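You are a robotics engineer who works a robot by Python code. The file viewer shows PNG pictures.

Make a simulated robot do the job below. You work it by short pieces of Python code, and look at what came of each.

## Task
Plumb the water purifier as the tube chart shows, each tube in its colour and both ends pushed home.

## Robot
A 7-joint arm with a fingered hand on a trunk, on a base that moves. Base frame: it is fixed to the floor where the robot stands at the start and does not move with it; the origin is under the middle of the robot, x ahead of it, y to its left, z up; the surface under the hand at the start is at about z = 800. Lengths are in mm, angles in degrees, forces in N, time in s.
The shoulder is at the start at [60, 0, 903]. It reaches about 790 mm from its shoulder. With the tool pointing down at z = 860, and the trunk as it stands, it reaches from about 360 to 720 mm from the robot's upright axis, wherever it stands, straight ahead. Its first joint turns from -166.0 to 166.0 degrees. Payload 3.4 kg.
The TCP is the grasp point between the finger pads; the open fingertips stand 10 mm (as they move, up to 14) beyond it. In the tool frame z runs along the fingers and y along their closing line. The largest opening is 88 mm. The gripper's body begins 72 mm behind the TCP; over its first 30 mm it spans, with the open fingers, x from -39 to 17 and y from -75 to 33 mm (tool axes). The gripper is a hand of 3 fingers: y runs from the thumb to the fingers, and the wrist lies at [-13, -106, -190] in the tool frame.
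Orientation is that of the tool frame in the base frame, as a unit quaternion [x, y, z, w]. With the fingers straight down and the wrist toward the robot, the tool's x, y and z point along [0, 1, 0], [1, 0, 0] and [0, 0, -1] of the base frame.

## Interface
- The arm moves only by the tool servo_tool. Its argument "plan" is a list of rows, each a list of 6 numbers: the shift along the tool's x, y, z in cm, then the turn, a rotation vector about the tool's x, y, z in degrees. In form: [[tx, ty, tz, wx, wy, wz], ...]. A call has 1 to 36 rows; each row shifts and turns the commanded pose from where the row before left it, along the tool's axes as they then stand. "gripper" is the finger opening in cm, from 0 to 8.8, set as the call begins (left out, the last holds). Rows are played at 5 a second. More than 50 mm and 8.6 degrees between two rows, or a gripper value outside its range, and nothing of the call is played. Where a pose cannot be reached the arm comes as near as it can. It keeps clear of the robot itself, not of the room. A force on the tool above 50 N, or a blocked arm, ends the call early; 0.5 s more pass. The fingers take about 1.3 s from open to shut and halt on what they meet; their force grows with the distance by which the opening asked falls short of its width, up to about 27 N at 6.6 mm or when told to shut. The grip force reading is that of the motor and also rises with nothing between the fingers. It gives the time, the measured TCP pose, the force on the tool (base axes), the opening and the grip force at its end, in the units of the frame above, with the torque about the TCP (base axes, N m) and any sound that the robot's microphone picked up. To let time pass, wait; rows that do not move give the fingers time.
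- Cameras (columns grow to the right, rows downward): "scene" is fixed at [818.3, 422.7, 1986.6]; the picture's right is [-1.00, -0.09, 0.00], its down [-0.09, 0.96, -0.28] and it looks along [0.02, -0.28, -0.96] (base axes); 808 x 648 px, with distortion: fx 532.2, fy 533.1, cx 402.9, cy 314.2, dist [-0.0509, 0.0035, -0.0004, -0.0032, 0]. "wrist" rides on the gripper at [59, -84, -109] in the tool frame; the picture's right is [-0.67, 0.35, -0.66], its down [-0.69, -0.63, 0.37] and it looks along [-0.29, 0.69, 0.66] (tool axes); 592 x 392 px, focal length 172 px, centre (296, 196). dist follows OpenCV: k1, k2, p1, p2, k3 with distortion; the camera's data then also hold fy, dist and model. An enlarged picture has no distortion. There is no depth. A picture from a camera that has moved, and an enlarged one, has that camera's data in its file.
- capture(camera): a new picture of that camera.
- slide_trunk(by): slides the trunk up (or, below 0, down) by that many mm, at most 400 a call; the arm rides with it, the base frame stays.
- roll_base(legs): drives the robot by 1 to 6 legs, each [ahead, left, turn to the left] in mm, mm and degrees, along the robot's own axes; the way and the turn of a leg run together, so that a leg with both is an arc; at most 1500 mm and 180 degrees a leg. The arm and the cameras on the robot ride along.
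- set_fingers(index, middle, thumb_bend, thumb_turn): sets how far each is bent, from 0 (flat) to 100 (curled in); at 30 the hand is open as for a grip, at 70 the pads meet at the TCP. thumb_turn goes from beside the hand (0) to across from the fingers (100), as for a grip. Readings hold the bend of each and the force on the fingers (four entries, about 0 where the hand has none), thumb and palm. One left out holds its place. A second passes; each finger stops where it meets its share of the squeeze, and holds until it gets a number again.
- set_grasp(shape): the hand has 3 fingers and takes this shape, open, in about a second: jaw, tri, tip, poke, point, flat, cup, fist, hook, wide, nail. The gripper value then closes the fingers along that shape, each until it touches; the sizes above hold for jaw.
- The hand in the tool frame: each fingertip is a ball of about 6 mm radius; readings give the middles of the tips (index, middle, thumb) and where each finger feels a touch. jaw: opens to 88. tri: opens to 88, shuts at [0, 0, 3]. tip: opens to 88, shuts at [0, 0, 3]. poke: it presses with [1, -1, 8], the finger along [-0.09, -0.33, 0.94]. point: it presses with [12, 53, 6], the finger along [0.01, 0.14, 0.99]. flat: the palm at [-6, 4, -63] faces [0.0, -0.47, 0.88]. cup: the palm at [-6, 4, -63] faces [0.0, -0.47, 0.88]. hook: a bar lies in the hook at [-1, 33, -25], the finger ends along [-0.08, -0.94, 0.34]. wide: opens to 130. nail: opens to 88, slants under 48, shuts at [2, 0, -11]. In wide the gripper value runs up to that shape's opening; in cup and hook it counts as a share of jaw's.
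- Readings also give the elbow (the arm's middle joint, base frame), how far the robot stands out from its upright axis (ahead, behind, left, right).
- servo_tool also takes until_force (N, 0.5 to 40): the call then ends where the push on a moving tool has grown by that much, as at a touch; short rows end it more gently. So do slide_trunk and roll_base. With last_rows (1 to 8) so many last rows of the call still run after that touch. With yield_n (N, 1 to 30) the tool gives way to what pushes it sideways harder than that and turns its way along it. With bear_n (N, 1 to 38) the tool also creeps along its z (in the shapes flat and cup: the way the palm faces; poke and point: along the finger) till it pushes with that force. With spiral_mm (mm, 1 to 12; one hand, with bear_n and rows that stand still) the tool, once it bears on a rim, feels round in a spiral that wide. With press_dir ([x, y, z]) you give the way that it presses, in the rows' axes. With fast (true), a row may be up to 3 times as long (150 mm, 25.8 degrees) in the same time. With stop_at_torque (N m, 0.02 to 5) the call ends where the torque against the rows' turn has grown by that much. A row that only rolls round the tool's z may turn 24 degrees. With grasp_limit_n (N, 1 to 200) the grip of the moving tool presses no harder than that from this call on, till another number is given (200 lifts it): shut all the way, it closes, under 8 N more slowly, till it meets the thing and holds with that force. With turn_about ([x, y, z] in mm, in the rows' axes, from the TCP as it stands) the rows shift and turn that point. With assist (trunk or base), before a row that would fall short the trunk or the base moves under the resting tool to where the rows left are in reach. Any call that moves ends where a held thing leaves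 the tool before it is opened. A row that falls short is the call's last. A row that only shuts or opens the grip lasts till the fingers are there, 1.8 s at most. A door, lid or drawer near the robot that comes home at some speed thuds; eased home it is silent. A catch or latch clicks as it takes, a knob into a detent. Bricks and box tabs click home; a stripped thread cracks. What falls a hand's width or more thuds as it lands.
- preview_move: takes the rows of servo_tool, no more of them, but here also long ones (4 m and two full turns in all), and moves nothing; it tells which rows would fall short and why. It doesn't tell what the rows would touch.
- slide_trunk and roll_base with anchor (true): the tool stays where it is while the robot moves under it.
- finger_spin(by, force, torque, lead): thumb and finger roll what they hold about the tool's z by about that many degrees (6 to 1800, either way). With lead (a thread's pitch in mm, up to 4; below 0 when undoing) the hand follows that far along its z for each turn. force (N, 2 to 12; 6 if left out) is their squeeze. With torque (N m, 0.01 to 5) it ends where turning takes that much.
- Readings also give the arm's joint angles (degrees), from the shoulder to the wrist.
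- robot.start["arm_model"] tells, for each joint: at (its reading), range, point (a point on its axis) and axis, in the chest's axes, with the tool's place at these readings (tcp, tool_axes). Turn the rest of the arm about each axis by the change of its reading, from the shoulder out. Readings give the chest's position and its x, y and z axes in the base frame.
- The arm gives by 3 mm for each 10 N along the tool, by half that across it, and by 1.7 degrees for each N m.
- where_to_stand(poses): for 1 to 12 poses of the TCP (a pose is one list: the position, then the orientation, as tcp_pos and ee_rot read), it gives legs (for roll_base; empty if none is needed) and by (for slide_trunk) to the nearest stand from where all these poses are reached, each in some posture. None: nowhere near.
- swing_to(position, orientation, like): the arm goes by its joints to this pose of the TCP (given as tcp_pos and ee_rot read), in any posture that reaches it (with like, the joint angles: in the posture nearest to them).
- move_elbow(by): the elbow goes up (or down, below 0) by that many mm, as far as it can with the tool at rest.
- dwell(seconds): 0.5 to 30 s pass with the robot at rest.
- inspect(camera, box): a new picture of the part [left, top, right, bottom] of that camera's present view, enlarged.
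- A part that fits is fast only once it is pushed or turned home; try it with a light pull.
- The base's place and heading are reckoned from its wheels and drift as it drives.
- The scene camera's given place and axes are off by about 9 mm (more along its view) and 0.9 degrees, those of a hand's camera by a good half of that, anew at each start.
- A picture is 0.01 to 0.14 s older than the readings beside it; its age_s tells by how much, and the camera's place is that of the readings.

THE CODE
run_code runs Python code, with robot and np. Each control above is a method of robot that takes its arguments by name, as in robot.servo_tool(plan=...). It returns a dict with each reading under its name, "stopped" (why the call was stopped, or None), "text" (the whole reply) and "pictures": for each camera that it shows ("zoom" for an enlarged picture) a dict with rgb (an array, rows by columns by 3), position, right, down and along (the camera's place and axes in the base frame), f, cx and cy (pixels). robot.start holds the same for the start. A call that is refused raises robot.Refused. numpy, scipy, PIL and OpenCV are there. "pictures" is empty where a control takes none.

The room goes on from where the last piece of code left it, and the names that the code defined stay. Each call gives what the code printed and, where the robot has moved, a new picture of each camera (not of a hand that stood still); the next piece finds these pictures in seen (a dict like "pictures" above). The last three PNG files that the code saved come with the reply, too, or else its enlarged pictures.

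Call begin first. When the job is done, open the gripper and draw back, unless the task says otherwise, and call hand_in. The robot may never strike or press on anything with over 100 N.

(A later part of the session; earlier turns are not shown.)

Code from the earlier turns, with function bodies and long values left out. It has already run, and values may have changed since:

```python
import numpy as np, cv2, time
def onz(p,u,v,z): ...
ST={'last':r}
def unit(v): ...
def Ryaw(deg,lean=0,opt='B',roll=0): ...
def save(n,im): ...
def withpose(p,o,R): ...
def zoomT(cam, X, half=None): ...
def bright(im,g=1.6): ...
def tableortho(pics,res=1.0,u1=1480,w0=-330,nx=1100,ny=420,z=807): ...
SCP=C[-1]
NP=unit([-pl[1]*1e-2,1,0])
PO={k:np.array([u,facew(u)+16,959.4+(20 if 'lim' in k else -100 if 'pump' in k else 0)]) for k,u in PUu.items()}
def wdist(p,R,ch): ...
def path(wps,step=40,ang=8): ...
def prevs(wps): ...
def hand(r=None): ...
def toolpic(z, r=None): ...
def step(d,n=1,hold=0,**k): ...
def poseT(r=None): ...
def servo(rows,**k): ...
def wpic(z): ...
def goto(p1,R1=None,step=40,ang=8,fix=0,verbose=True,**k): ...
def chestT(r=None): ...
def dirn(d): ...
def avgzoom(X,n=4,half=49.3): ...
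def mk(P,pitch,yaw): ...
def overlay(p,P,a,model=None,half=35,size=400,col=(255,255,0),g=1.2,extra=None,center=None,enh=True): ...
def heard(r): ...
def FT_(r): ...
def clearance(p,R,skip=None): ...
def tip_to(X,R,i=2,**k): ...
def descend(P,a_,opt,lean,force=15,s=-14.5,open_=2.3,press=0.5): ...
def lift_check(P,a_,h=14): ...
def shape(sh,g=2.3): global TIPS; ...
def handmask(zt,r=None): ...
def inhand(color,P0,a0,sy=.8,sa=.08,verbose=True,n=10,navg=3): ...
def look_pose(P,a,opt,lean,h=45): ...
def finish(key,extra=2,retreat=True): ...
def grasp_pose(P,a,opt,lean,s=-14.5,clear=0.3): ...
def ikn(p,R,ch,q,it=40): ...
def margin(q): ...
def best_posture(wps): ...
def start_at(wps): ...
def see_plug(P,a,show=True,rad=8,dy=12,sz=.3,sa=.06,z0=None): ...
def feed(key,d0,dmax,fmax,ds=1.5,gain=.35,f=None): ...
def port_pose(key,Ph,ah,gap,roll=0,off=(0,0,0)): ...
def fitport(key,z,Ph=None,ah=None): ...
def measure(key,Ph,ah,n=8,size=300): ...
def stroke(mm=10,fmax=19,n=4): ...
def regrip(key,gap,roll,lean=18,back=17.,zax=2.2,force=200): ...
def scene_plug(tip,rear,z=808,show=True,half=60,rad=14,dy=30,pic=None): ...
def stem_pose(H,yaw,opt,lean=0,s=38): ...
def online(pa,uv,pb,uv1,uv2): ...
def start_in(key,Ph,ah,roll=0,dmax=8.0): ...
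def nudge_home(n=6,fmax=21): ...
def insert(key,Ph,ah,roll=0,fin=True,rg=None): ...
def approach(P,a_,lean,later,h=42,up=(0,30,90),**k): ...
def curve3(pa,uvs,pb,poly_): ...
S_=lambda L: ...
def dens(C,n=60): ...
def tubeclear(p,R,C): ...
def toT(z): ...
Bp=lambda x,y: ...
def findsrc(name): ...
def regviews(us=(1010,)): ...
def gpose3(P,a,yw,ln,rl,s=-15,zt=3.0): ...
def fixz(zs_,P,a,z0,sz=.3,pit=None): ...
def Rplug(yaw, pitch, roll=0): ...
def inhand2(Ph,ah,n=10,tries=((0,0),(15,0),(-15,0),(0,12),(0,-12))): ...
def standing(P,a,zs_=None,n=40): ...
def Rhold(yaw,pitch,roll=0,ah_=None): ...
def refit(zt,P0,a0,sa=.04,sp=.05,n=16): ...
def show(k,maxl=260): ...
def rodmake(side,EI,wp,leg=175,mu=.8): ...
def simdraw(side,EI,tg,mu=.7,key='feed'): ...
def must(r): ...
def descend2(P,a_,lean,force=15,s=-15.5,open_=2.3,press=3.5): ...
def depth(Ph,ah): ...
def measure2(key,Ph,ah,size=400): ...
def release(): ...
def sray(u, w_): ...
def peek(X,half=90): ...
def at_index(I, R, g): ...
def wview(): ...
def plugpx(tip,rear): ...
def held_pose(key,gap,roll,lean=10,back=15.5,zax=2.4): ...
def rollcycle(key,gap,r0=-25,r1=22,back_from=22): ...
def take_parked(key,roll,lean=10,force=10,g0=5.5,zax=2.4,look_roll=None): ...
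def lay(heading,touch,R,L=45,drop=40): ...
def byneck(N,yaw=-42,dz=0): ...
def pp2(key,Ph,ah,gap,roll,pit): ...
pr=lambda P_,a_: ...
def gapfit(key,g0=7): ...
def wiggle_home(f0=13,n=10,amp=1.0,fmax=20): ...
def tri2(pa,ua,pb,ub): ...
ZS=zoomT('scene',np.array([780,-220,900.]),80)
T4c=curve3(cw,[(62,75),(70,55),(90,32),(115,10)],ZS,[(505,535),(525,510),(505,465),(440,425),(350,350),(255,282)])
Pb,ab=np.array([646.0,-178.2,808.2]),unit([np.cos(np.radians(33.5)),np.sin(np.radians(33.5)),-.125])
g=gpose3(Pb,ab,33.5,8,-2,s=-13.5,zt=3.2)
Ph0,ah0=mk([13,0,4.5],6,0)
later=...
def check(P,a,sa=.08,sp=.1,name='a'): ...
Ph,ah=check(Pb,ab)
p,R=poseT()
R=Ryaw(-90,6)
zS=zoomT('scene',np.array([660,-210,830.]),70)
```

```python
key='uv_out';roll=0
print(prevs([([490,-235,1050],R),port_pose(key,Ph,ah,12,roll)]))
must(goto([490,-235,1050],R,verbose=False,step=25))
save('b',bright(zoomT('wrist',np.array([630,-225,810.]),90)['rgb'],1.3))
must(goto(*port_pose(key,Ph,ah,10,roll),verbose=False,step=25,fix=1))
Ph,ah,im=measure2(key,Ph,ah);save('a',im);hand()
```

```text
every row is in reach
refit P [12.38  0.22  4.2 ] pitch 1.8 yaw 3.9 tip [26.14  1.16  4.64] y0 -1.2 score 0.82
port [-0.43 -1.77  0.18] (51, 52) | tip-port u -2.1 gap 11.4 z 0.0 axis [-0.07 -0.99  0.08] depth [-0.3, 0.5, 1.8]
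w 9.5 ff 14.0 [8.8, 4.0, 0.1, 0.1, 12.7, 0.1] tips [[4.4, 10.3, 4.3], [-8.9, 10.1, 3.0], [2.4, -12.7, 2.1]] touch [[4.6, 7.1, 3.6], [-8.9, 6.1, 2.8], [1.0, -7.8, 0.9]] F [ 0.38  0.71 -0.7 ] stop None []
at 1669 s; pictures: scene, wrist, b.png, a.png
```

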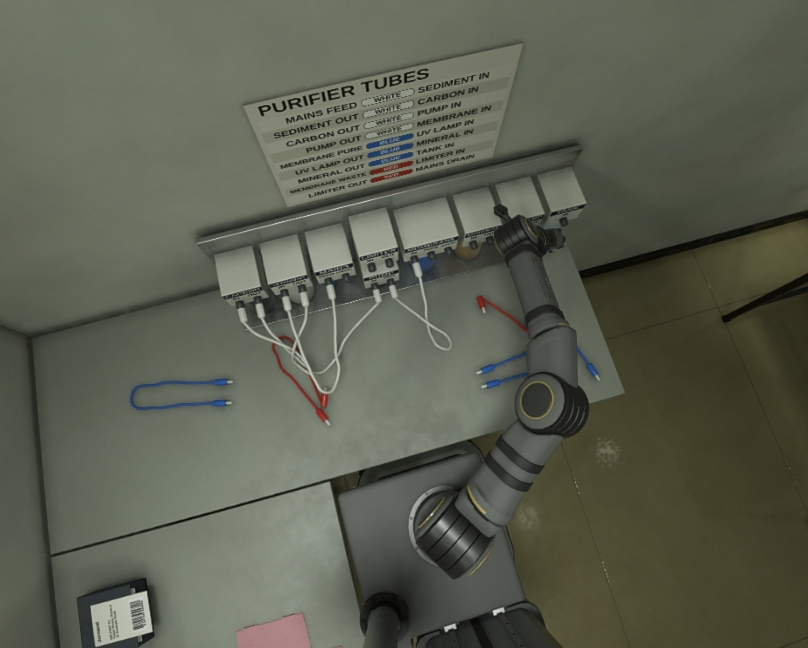

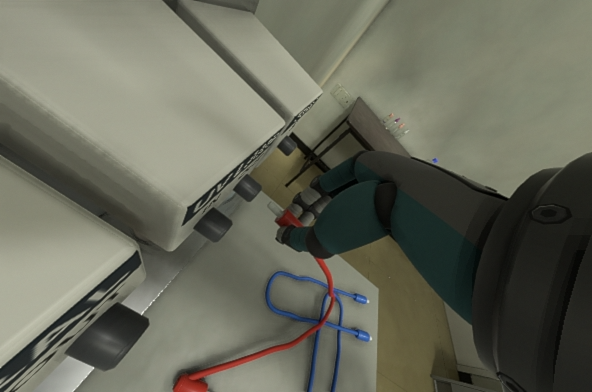

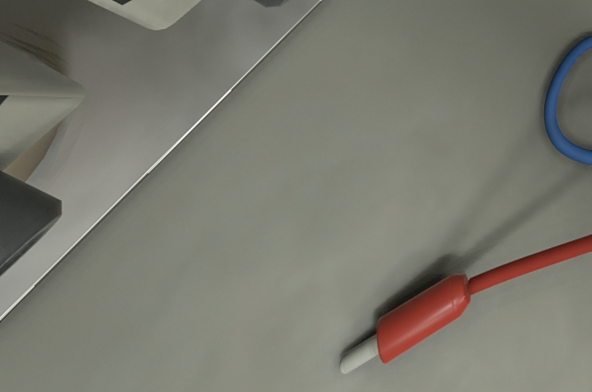

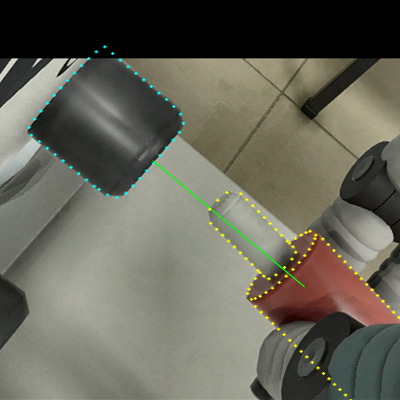

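```python
must(servo(path([port_pose('min_in',Ph,ah,14,roll),port_pose(key,Ph,ah,9,roll)],35,8)));must(goto(*port_pose(key,Ph,ah,7,roll),verbose=False))
Ph,ah,im=measure2(key,Ph,ah);save('a',im);hand()
```

```text
refit P [11.96 -0.33  3.45] pitch 0.4 yaw 1.7 tip [25.76  0.08  3.55] y0 -0.8 score 0.86
port [-1.03 -1.41  0.63] (59, 60) | tip-port u 1.7 gap 6.3 z 0.6 axis [ 0.03 -1.    0.03] depth [-0.9, 0.3, 2.7]
w 9.5 ff 14.3 [8.7, 4.8, 0.1, 0.0, 13.4, 0.0] tips [[4.4, 10.3, 4.3], [-8.9, 10.1, 3.0], [-0.6, -11.9, 0.7]] touch [[5.2, 6.7, 4.1], [-9.1, 7.0, 3.0], [-0.4, -8.3, 2.4]] F [-0.36  0.46 -0.9 ] stop None []
at 1672 s; pictures: scene, wrist, a.png
```

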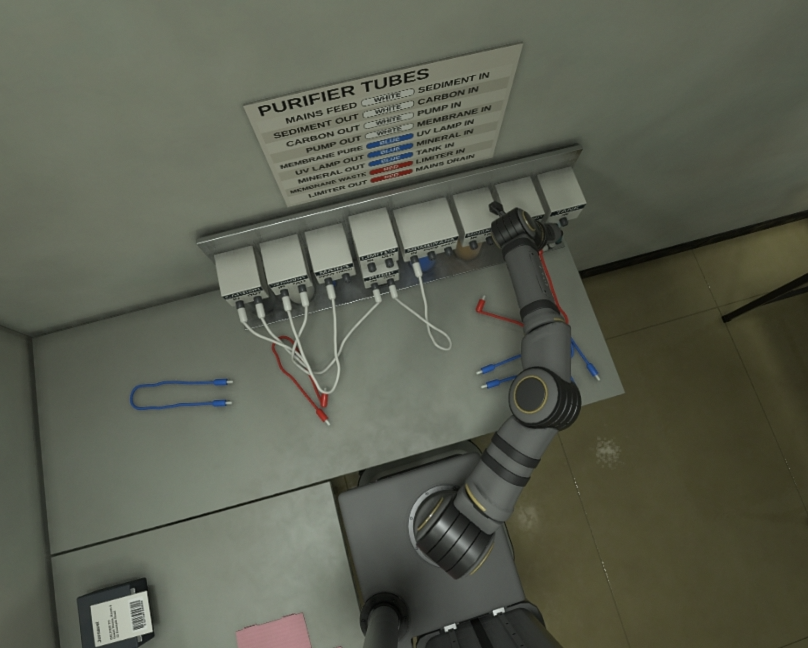

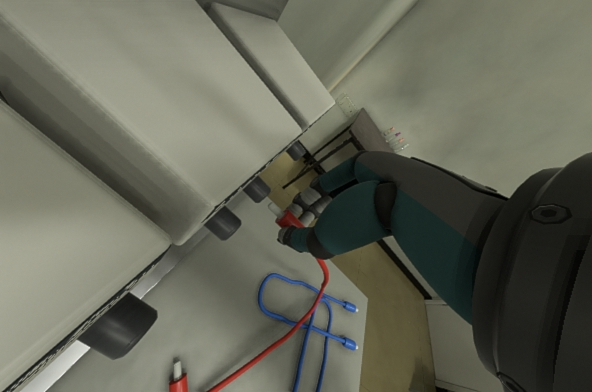

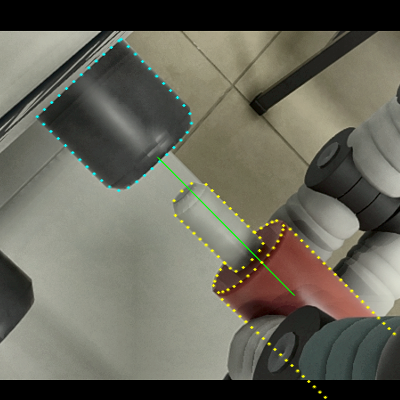

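```python
must(goto(*port_pose(key,Ph,ah,2,roll),step=4,verbose=False,fix=1))
d,snap,f=feed(key,-2,9.5,6,ds=2.2);hand()
g,im,z=gapfit(key,6);save('a',im)
```

```text
0.2:1(-0,-0) 2.4:4(-1,-1) lat [0. 0.]
w 10.3 ff 13.8 [8.2, 4.6, 0.1, 0.0, 12.8, 0.0] tips [[5.1, 9.7, 3.7], [-8.4, 10.7, 2.2], [-1.1, -12.5, 1.7]] touch [[5.8, 5.9, 3.2], [-9.6, 7.0, 2.7], [-0.9, -7.9, 2.0]] F [ 0.52  4.41 -0.7 ] stop None []
u -0.4 gap 7.2 z -0.4 [ 0.09 -1.    0.02] 0.32 in hand [15.99  2.4   2.09] [ 1.   -0.08 -0.01]
at 1677 s; pictures: scene, wrist, a.png
```

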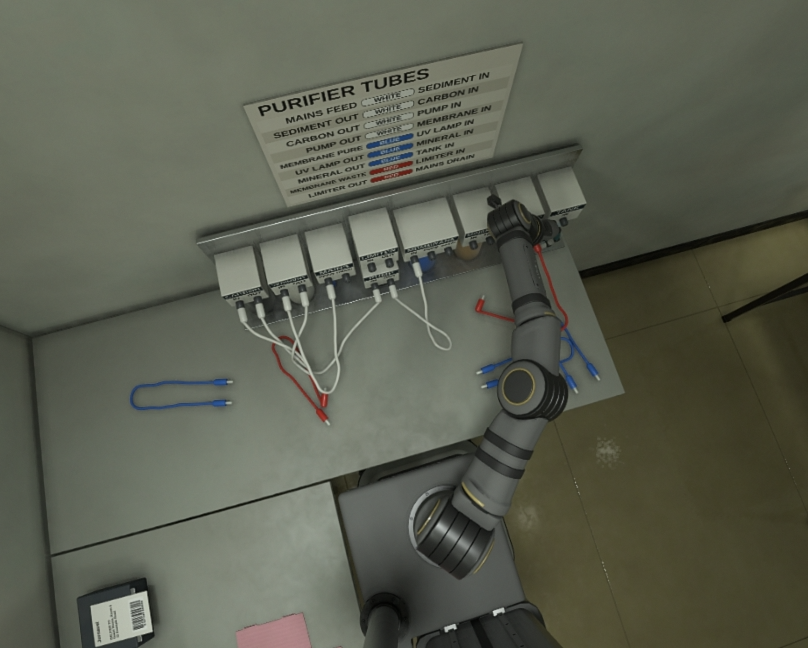

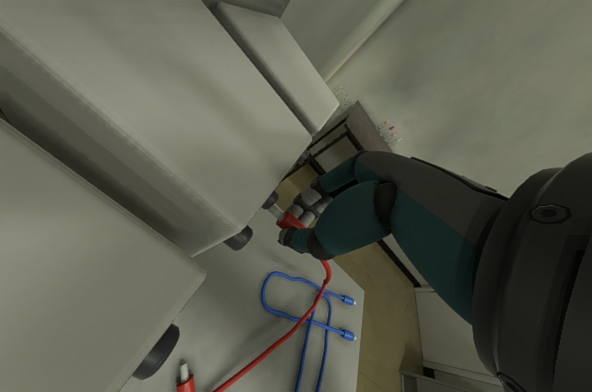

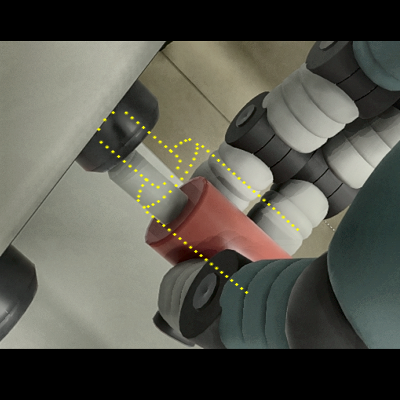

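```python
must(step(NP*4,2,1));must(goto(*pp2(key,Ph,ah,4,roll,3),verbose=False,step=4))
Ph,ah,im=measure2(key,Ph,ah);save('a',im)
x=pp2(key,Ph,ah,1.5,roll,2);must(goto(x[0]+[-.4,0,-.4],x[1],step=4,verbose=False))
d,snap,f=feed(key,-1.5,9.5,6,ds=2.0);hand();print([l for l in ST['last']['text'].split('\n') if 'reach' in l])
save('b',peek(PO[key]+NP*10,55))
```

```text
refit P [11.91 -0.2   3.18] pitch -1.1 yaw 3.6 tip [25.68  0.67  2.91] y0 -1.0 score 0.86
port [-0.98 -1.6   0.54] (47, 54) | tip-port u -0.3 gap 4.3 z 0.4 axis [-0.04 -1.    0.07] depth [0.7, 1.4, 1.7]
0.5:-0(0,-1) 2.5:1(-1,-0) 4.5:2(-2,-1) 6.5:4(-1,-1) 8.5:4(-1,-1) 10.5:5(-1,-1) lat [-0.86 -0.63]
w 9.7 ff 14.0 [8.5, 4.0, 0.1, 0.1, 12.2, 0.0] tips [[4.1, 10.5, 2.6], [-8.6, 10.1, 2.8], [0.4, -12.2, 2.0]] touch [[4.2, 7.0, 3.0], [-9.0, 6.6, 3.2], [-1.1, -8.1, 1.9]] F [-0.12  4.98  0.4 ] stop None []
[]
at 1689 s; pictures: scene, wrist, a.png, b.png
```

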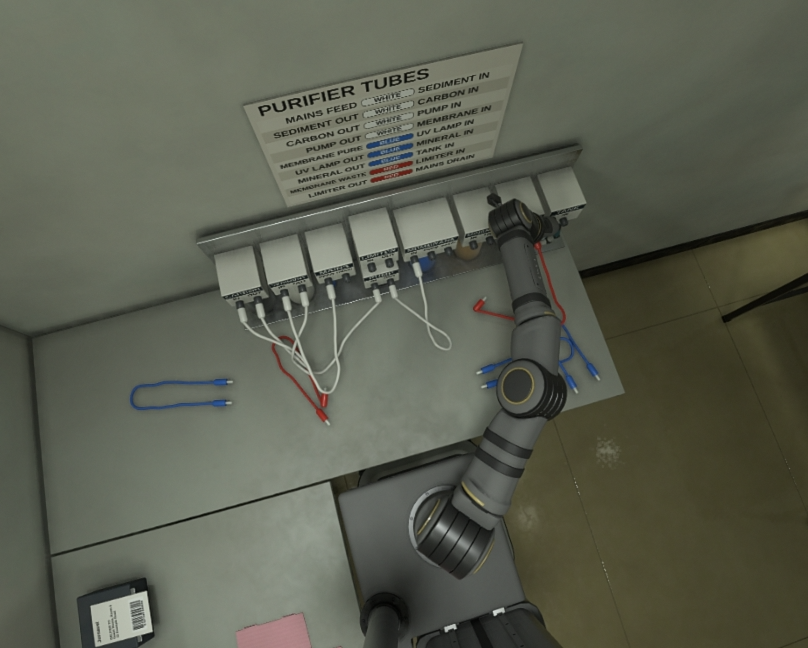

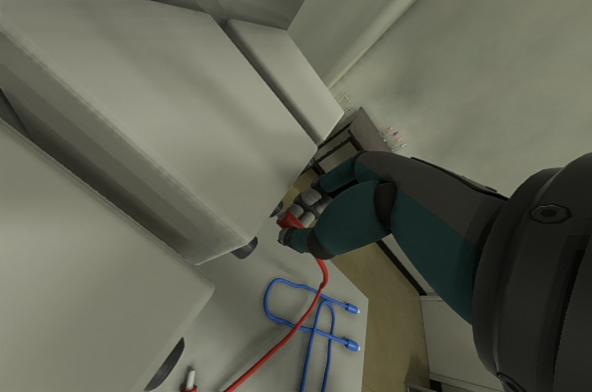

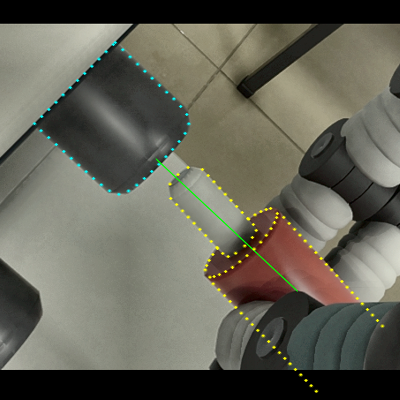

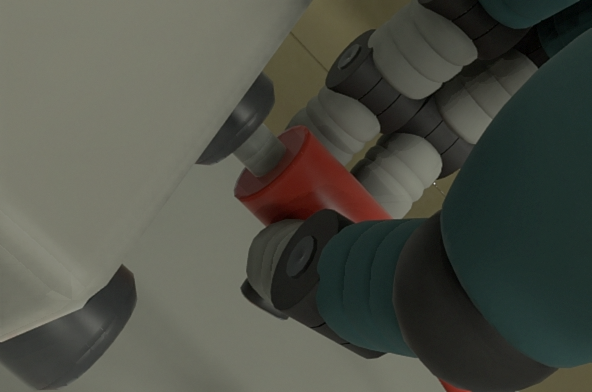

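```python
r=step(-NP*2.2,1,2,until_force=4);print(FT_(r),heard(r));r=step(NP*1.8,1,1)
release();save('a',peek(PO[key]+NP*12,60))
Ps,as_,zs=scene_plug((484,298),(477,308),pic=withpose(toT(robot.capture(camera='scene')['pictures']['scene']),*SCP))
save('b',tableortho([zoomT('wrist',Ps,90)],res=.3,u1=760,nx=200,w0=-320,ny=160))
```

```text
[-0.61  7.35  0.03] []
scene plug [ 636.15 -226.9   807.91] yaw -152 score 0.68
at 1694 s; pictures: scene, wrist, a.png, sp.png, b.png
```

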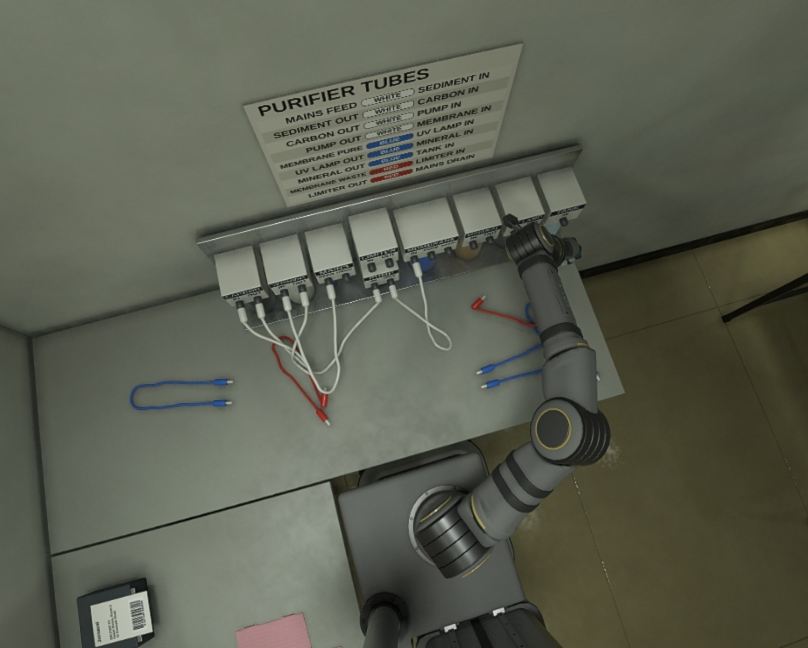

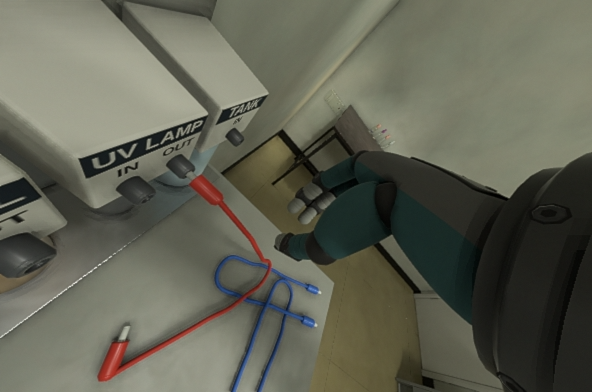

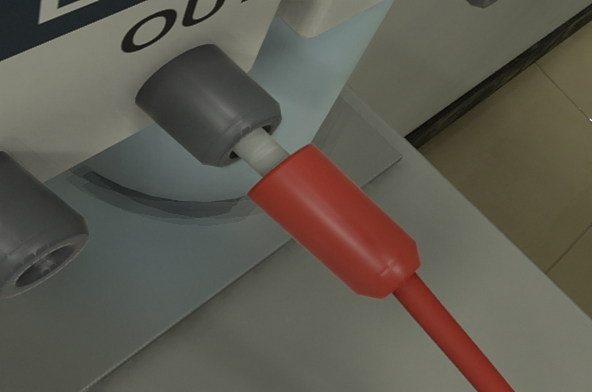

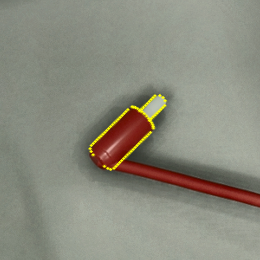

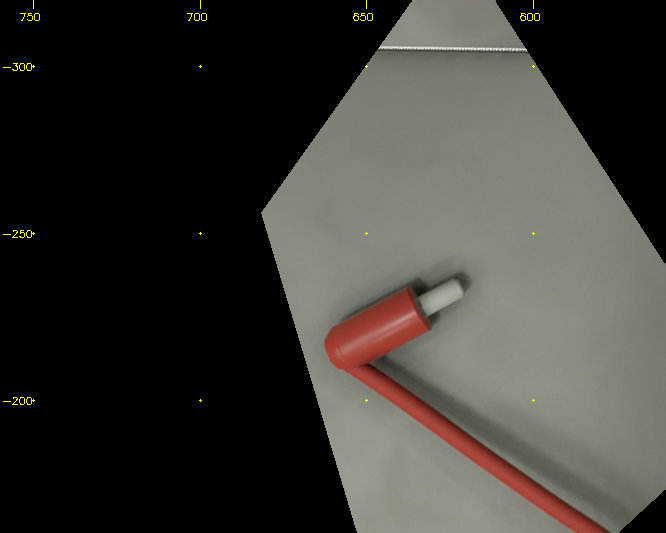

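```python
def pushz(R):
    T_=np.array([[4.6,6.9,3.1],[-8.7,5.7,2.4],[-.2,-8.1,1.9]]);return 800+7.3+2.5-(T_@R.T)[:,2].min()
R=Ryaw(20,0);N=np.array([661,-213,pushz(R)]);print(N)
arc=[(N+dirn(b)*r_,R) for b,r_ in ((180,46),(195,41),(215,38),(235,37),(255,37),(272,37),(285,37))]
p,R0=poseT();pre=[(p+[20,20,40],R0),([600,-190,1030],Ryaw(-30,3)),(arc[0][0]+[0,0,120],R),(arc[0][0]+[0,0,25],R)]
print(prevs(pre+arc),[clearance(*w)[0] for w in pre+arc[-3:]])
must(servo(path(pre,35,8),gripper=.3));must(goto(*arc[0],step=6,until_force=3,verbose=False));hand()
must(servo(path(arc[1:],5)));hand();save('a',peek(N,70))
must(step(dirn(190)*4,1));must(step([-8,5,45],3));must(goto(N+[-35,0,50],R,verbose=False))
save('b',tableortho([zoomT('wrist',N,90)],res=.3,u1=760,nx=200,w0=-320,ny=160))
```

```text
[ 661.  -213.   812.9]
every row is in reach [(120.5, 'block495', 0), (97.5, 'block590', 2), (47.9, 'min_out', 3), (37.9, 'table', 0), (12.9, 'table', 0), (12.9, 'table', 0), (12.9, 'table', 0)]
w 4.1 ff 0.2 [0.0, 0.0, 0.0, 0.1, 0.1, 0.0] tips [[4.9, 7.0, 3.2], [-10.0, 7.6, 3.4], [0.4, -9.9, 1.9]] touch None F [1.11 0.11 0.4 ] stop None []
w 4.1 ff 0.1 [0.0, 0.0, 0.0, 0.1, 0.0, 0.0] tips [[4.9, 7.0, 3.2], [-10.0, 7.6, 3.4], [0.4, -9.9, 1.9]] touch None F [-0.48 -0.14  0.2 ] stop None []
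at 1708 s; pictures: scene, wrist, a.png, b.png
```

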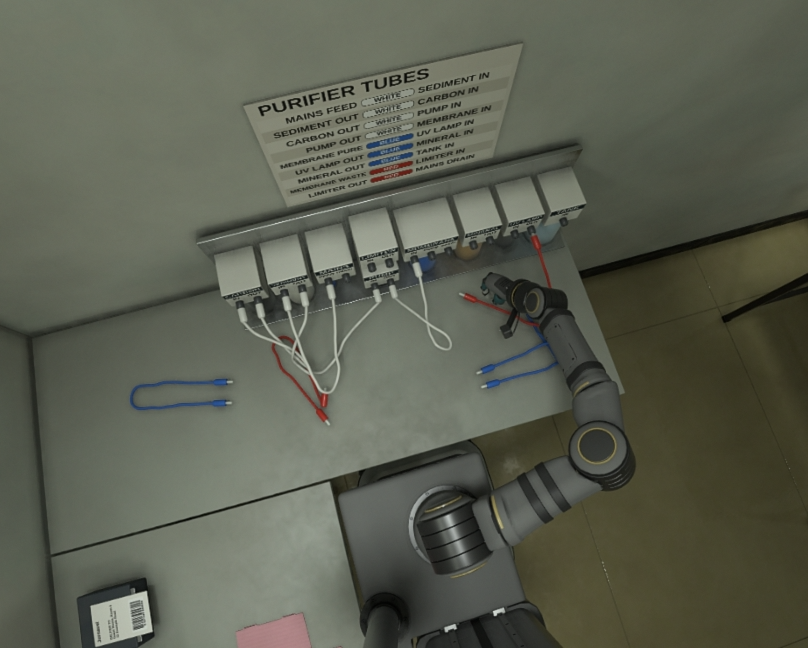

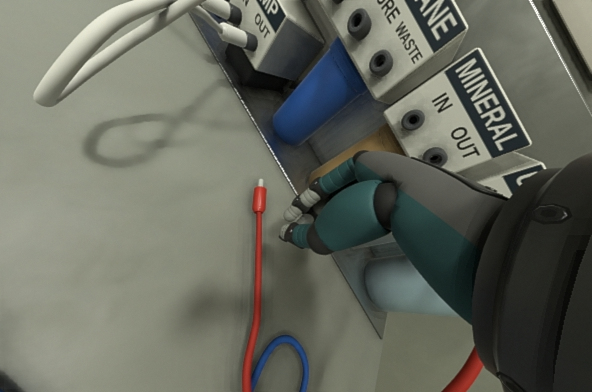

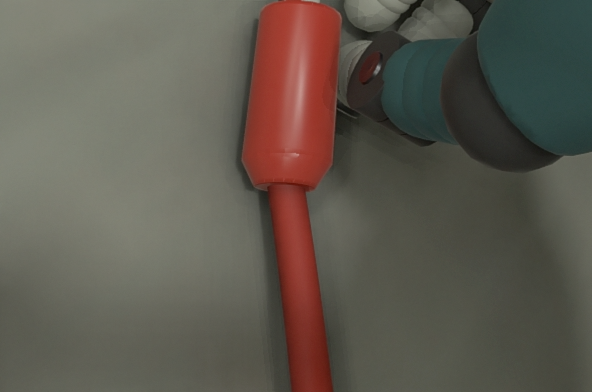

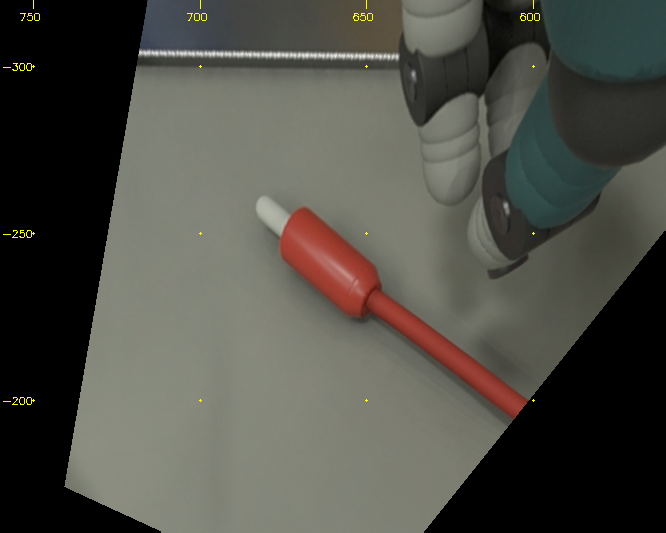

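```python
Ps,as_,z=see_plug(np.array([672,-250,808.]),dirn(-42),rad=8,dy=12)
cw=wpic(robot.capture(camera='wrist')['pictures']['wrist'])
A=[onz(ZS,u,v,h) for u,v,h in ((375,175,959),(385,250,945),(400,310,925),(405,380,895),(415,440,870),(445,510,846),(505,535,841))]
T4=np.vstack([A,T4c[1:],[835,-272,859]]);print(T4.round())
for yw in (-42,-25,-10,5):
    for ln in (3,7):
        g=grasp_pose(Ps-as_*31+dirn(yw)*31,dirn(yw),'B',ln,-15.5);print(yw,ln,tubeclear(*g,T4),clearance(*g)[0],(g[0]+g[1]@[62,-91,-116]).round())
```

```text
plug [ 664.83 -254.88  807.84] yaw -35.4 pitch 4.5 score 0.32/139 moved [-7.17 -4.88 -0.16]
[[ 779. -269.  959.]
 [ 783. -240.  945.]
 [ 782. -219.  925.]
 [ 786. -197.  895.]
 [ 787. -176.  870.]
 [ 780. -147.  846.]
 [ 757. -129.  841.]
 [ 750. -132.  862.]
 [ 752. -142.  876.]
 [ 759. -156.  886.]
 [ 835. -272.  859.]]
-42 3 (2.7, 17) (10.3, 'table', 6) [ 757. -216.  927.]
-42 7 (9.6, 17) (10.3, 'table', 6) [ 752. -209.  930.]
-25 3 (26.2, 17) (10.3, 'table', 6) [ 746. -182.  927.]
-25 7 (30.3, 17) (10.3, 'table', 6) [ 739. -177.  930.]
-10 3 (29.2, 17) (10.3, 'table', 6) [ 728. -157.  927.]
-10 7 (36.4, 17) (10.3, 'table', 6) [ 720. -153.  930.]
5 3 (47.3, 17) (10.3, 'table', 6) [ 704. -137.  927.]
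5 7 (55.5, 17) (10.3, 'table', 6) [ 695. -136.  930.]
at 1714 s; pictures: look.png
```

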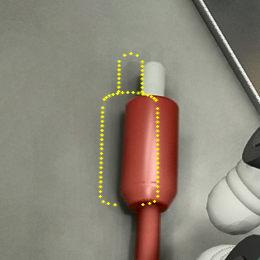

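```python
Ps,as_=plugpx((261,179),(259,212));print(Ps,as_)
lp=look_pose(Ps,dirn(-30),'B',4,45);print(tubeclear(*lp,T4),clearance(*lp)[0])
must(goto(*lp,verbose=False,fix=1,gripper=2.5))
Ps,as_,z=see_plug(Ps,as_,rad=10,dy=20);save('a',bright(z['rgb'],1.4))
```

```text
[ 671.82 -250.01  808.  ] [ 0.77 -0.64  0.  ]
(60.1, 17) (51.3, 'min_in', 9)
plug [ 659.23 -261.08  808.01] yaw -40.4 pitch -0.1 score 0.25/134 moved [-12.59 -11.07   0.01]
at 1722 s; pictures: scene, wrist, look.png, a.png
```

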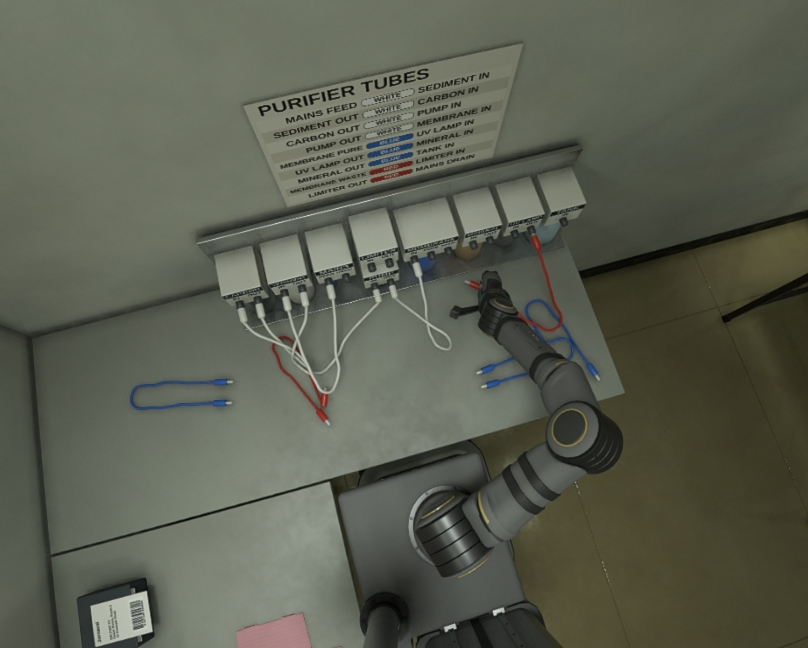

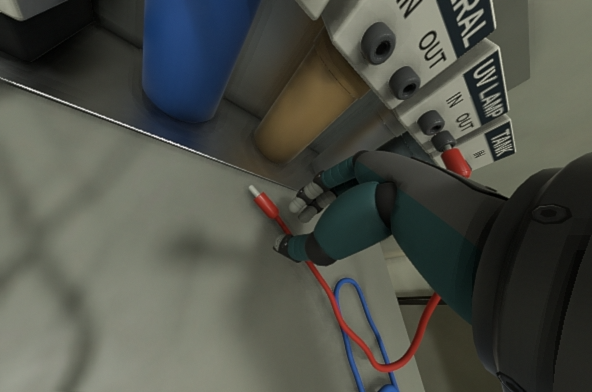

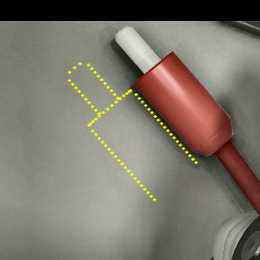

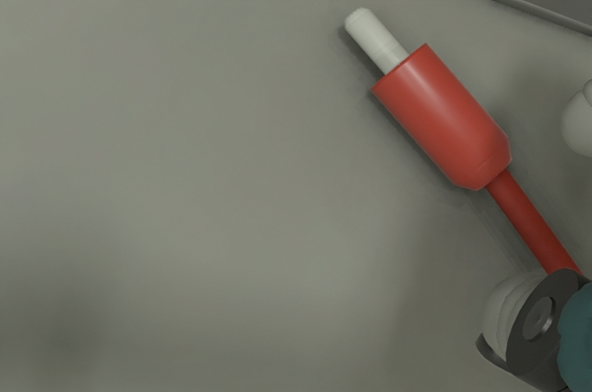

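```python
def redplug(X,half=90,col='r',z0=808):
    zz=zoomT('wrist',X,half);save('a',tableortho([zz],res=.3,u1=X[0]+100,nx=200,w0=X[1]-80,ny=160));return zz
robot.dwell(seconds=4)
zz=redplug(np.array([645,-265,808.]));save('b',wview())
```

```text
at 1730 s; pictures: scene, wrist, a.png, b.png
```

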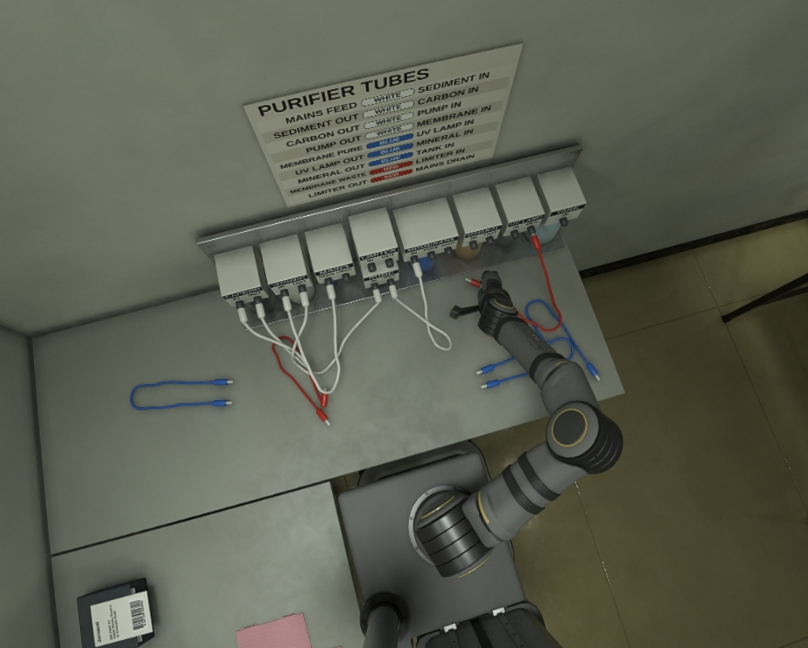

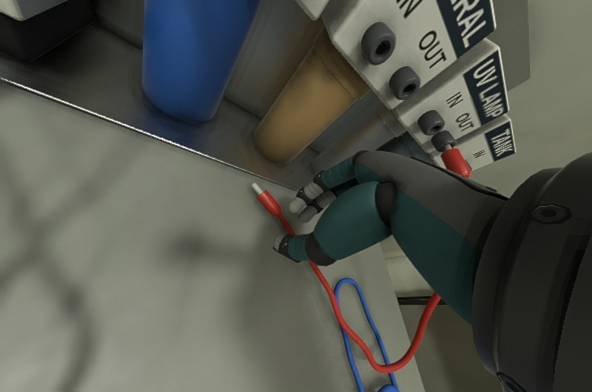

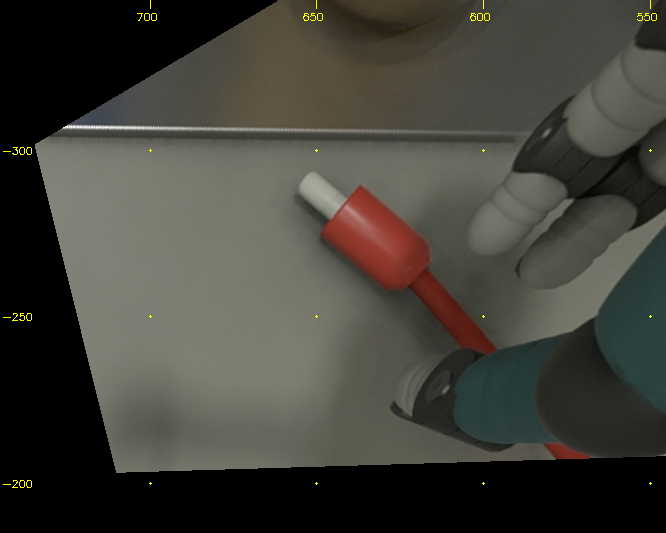

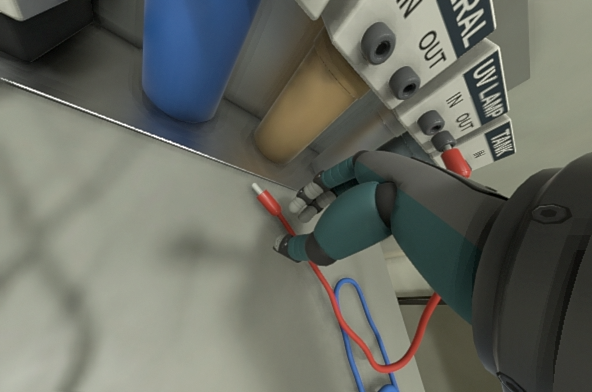

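```python
Ps,as_,z=see_plug(np.array([643,-281,808.]),dirn(-43),rad=6,dy=10)
for ln in (3,5,7):
    g=grasp_pose(Ps,as_,'B',ln,-15.5);print(ln,tubeclear(*g,T4),clearance(*g),(g[0]+g[1]@[62,-91,-116]).round(),wdist(*g,chestT()))
Ph0,ah0=mk([13,0,4.5],4,0)
for k in ('lim_out','lim_in','drain','waste'):print(k,PO[k],np.linalg.norm(PO[k]-PO['uv_out']))
```

```text
plug [ 643.33 -281.84  807.97] yaw -40.3 pitch 0.2 score 0.91/134 moved [ 0.33 -0.84 -0.03]
3 (24.5, 17) [(10.3, 'table', 6), (10.9, 'table', 1), (11.6, 'table', 0)] [ 737. -237.  927.] 444.5364320068155
5 (26.5, 17) [(10.3, 'table', 6), (10.8, 'table', 1), (12.1, 'table', 0)] [ 734. -234.  929.] 441.9597417097129
7 (28.7, 17) [(10.3, 'table', 6), (10.8, 'table', 1), (12.5, 'table', 0)] [ 731. -230.  930.] 439.5811435410324
lim_out [ 834.8  -302.52  979.4 ] 320.16445147214307
lim_in [ 872.8  -303.11  979.4 ] 358.10275476557695
drain [ 930.2  -304.01  959.4 ] 414.9508553097607
waste [ 704.1  -300.47  959.4 ] 188.8231416786764
at 1732 s; pictures: look.png
```

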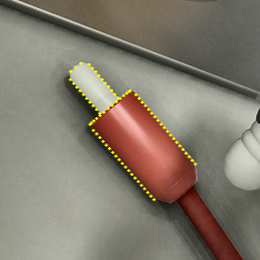

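```python
g=grasp_pose(Ps,as_,'B',4,-15.5)
later=[(g[0]+[0,25,70],g[1]),([690,-225,1000],Ryaw(-75,5)),port_pose('lim_out',Ph0,ah0,40,-5,off=(0,0,15)),port_pose('lim_out',Ph0,ah0,-13,-5)]
print(prevs([(g[0]+[0,0,22],g[1]),g]+later),[tubeclear(*w,T4) for w in later],[clearance(*w)[0] for w in later])
descend2(Ps,as_,4,force=14,s=-15.5,open_=2.4,press=2.5)
Ph,ah=check(Ps,as_)
```

```text
every row is in reach [(54.6, 17), (87.0, 6), (54.5, 0), (38.2, 1)] [(26.1, 'min_out', 4), (71.2, 'block590', 2), (49.4, 'mem_in', 0), (7.7, 'lim_out', 0)]
down at [-0.02 -0.42 -0.74] [-0.25  0.2   2.9 ] [0.1, 0.0, 0.0, 0.0, 2.0, 0.0] [None, None, [0.2, -20.8, 9.7]]
w 10.6 ff 14.1 [8.3, 4.1, 0.0, 0.0, 13.2, 0.0] tips [[3.9, 9.5, 2.5], [-8.7, 10.1, 2.4], [0.4, -13.9, 1.5]] touch [[3.8, 5.2, 2.7], [-9.4, 5.8, 3.2], [0.5, -9.2, 2.7]] F [-0.06  0.13  0.9 ] stop None []
refit P [13.71 -2.41  3.68] pitch 4.6 yaw 0.4 tip [27.47 -2.32  4.8 ] y0 -2.1 score 0.89
depth [0.4, -0.5, 1.1] touch dz [0.2, 0.8, 1.2]
at 1737 s; pictures: scene, wrist, a.png
```

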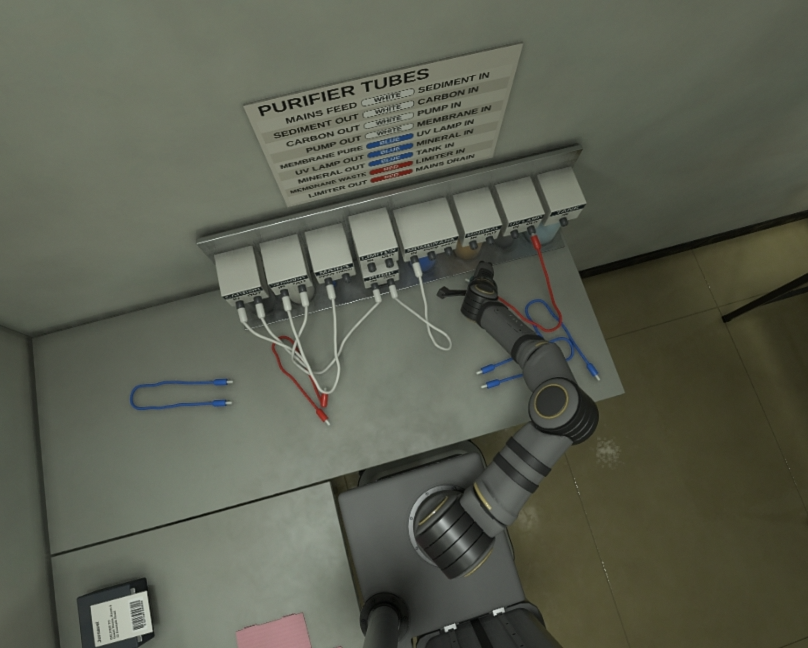

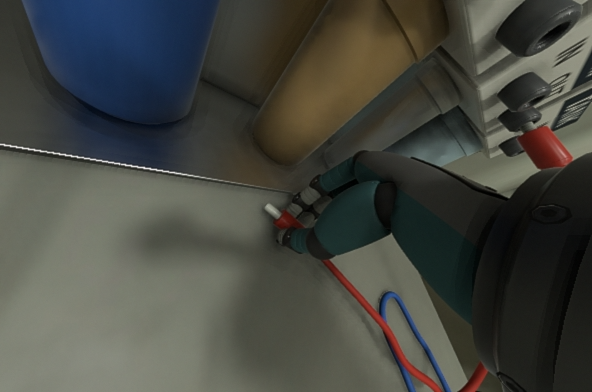

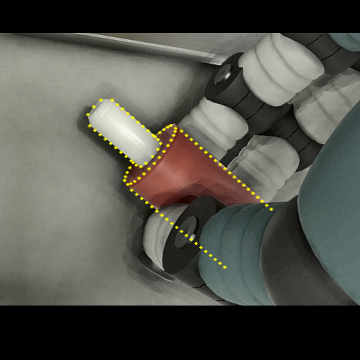

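```python
key='lim_out';roll=-3;p,R=poseT()
wps=[(p+[0,35,60],R),([690,-225,1000],Ryaw(-75,5)),port_pose(key,Ph,ah,35,roll,off=(0,0,12)),port_pose(key,Ph,ah,9,roll)]
must(servo(path(wps,35,8)));must(goto(*wps[-1],verbose=False))
Ph,ah,im=measure2(key,Ph,ah);save('a',im);hand()
```

```text
refit P [13.97 -1.15  4.19] pitch 1.1 yaw -1.2 tip [27.77 -1.45  4.46] y0 -1.6 score 0.87
port [-0.75 -0.32  0.47] (55, 57) | tip-port u -0.5 gap 7.5 z 0.9 axis [ 0.01 -1.    0.07] depth [0.7, 1.4, 1.9]
w 9.9 ff 14.2 [8.1, 4.6, 0.0, 0.1, 12.3, 0.0] tips [[6.5, 10.0, 3.3], [-8.7, 10.1, 2.4], [1.4, -13.3, 2.0]] touch [[5.7, 5.6, 3.3], [-8.4, 6.2, 3.3], [1.3, -8.9, 2.9]] F [-0.43  0.27 -0.4 ] stop None []
at 1742 s; pictures: scene, wrist, a.png
```

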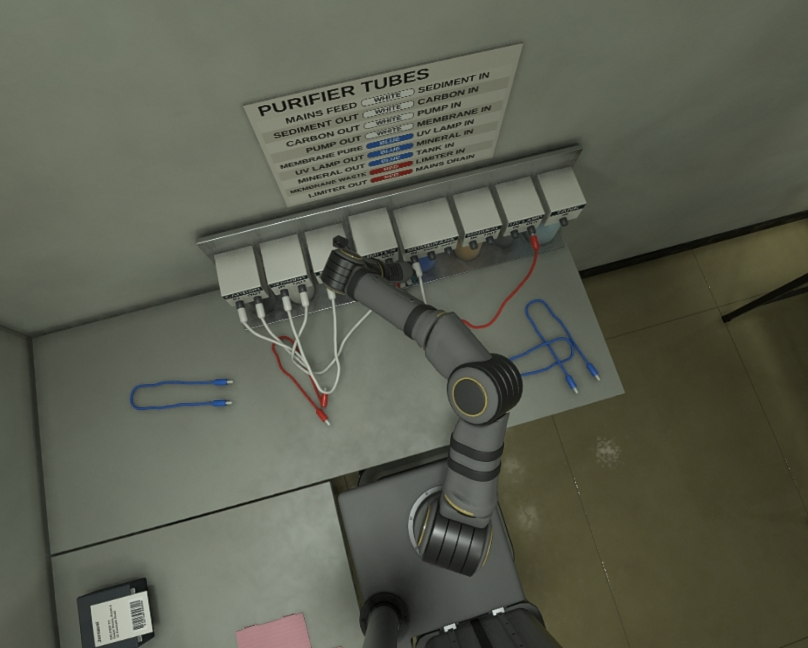

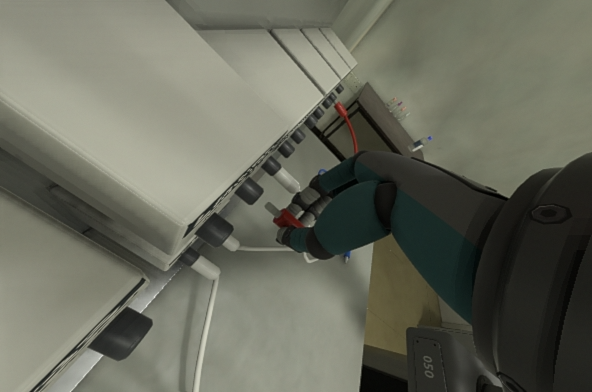

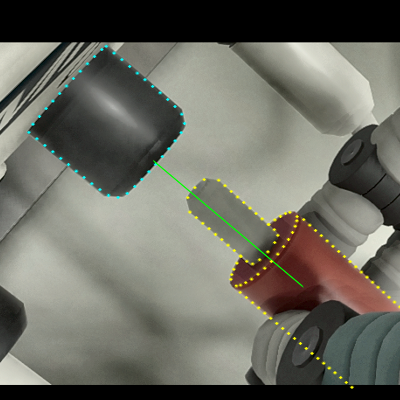

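```python
def half_in(key,Ph,ah,roll,pit=1.5,off=(-.6,0,-.5),dmax=10,fmax=6.5):
    x=pp2(key,Ph,ah,2,roll,pit);must(goto(x[0]+np.array(off),x[1],step=4,verbose=False,fix=1))
    d,snap,f=feed(key,-2,dmax,fmax,ds=2.2);hand();m=[l for l in ST['last']['text'].split('\n') if 'out of reach' in l]
    if m:print(m)
    return d,f
d,f=half_in(key,Ph,ah,roll);save('b',peek(PO[key]+NP*10,55))
```

```text
0.2:-0(-0,-0) 2.4:-0(-0,0) 4.6:1(-1,-0) 6.8:4(-1,-0) 9.0:4(-0,-0) 11.2:7(0,-1) lat [-0.28 -0.12]
w 9.3 ff 13.4 [7.3, 5.7, 0.1, 0.0, 14.0, 0.0] tips [[4.6, 8.2, 3.0], [-8.7, 10.5, 3.0], [0.3, -12.3, 2.2]] touch [[5.4, 6.3, 2.9], [-8.4, 6.5, 2.4], [-0.2, -9.5, 2.6]] F [ 1.08  7.52 -0.2 ] stop None []
at 1751 s; pictures: scene, wrist, b.png
```

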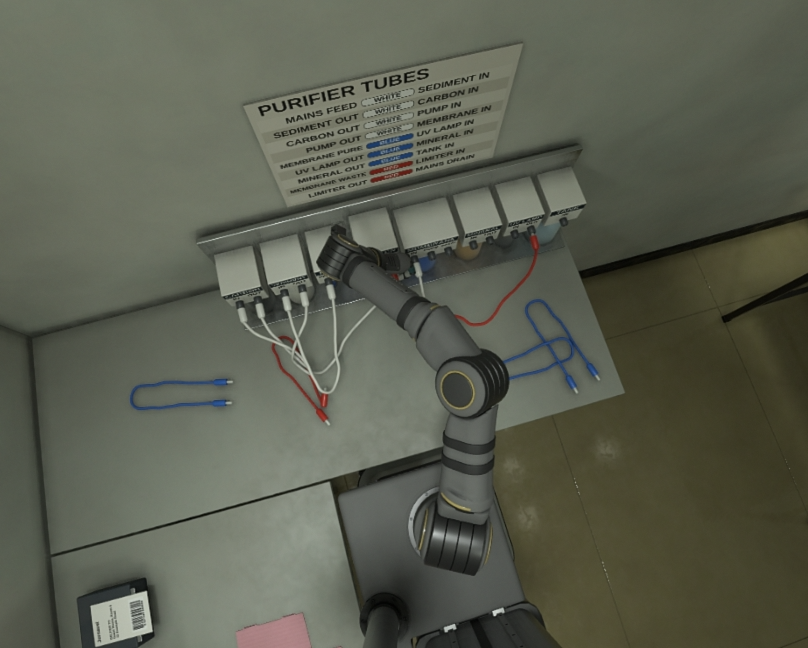

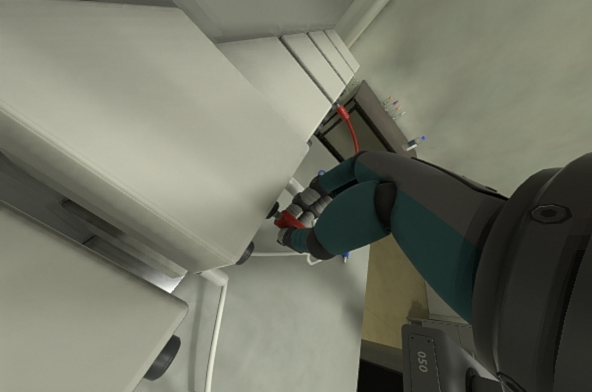

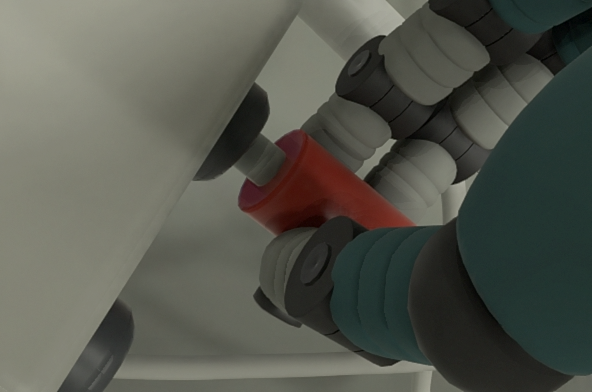

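```python
def push_home(key,gap,roll,lean=12,back=15):
    f=FT_(ST['last']);must(step(NP*max(0,f[1]*.3-.6),1,1))
    im=regrip(key,gap,roll,lean=lean,back=back,zax=2.5,force=25);save('a',im)
    sn=wiggle_home();hand();print('snap',sn)
    ok=finish(key,extra=2) if sn else False
    save('b',peek(PO[key]+NP*10,60));return ok
ok=push_home(key,6.0,roll)
```

```text
w 7.4 ff 25.4 [16.2, 8.2, 0.0, 0.0, 23.5, 0.1] tips [[6.9, 10.2, 2.9], [-7.6, 12.5, 4.8], [0.2, -10.4, 2.5]] touch [[5.6, 6.2, 4.2], [-8.6, 8.2, 2.9], [-0.2, -6.8, 3.1]] F [-2.14  0.29  0.8 ] stop None []
push [-3.67  6.22  1.8 ] [] []
   0 [-4.11  8.1   1.7 ] [] [ 6.9 -8.7 -0.5]
   1 [-2.37 10.08  0.86] [] [ 6.9 -8.7 -0.5]
   2 [-1.74 12.89  1.11] [] [ 6.9 -8.7 -0.5]
   3 [-0.4  10.78  2.44] ['heard: snap'] [ 4.1 -8.7 -0.5]
w 7.6 ff 24.5 [17.9, 7.8, 0.1, 0.0, 24.5, 0.0] tips [[4.1, 10.4, 3.2], [-8.7, 10.7, 3.2], [-0.5, -9.9, 2.5]] touch [[4.5, 7.3, 4.3], [-9.2, 7.1, 3.5], [0.2, -6.8, 3.4]] F [-0.93 10.65  2.8 ] stop None []
snap True
press/pull [11.1, 11.6, '|', 3.5, 1.1, 0.3, -2.9, -4.7, '|', 0.1] FAST []
at 1776 s; pictures: scene, wrist, a.png, b.png
```

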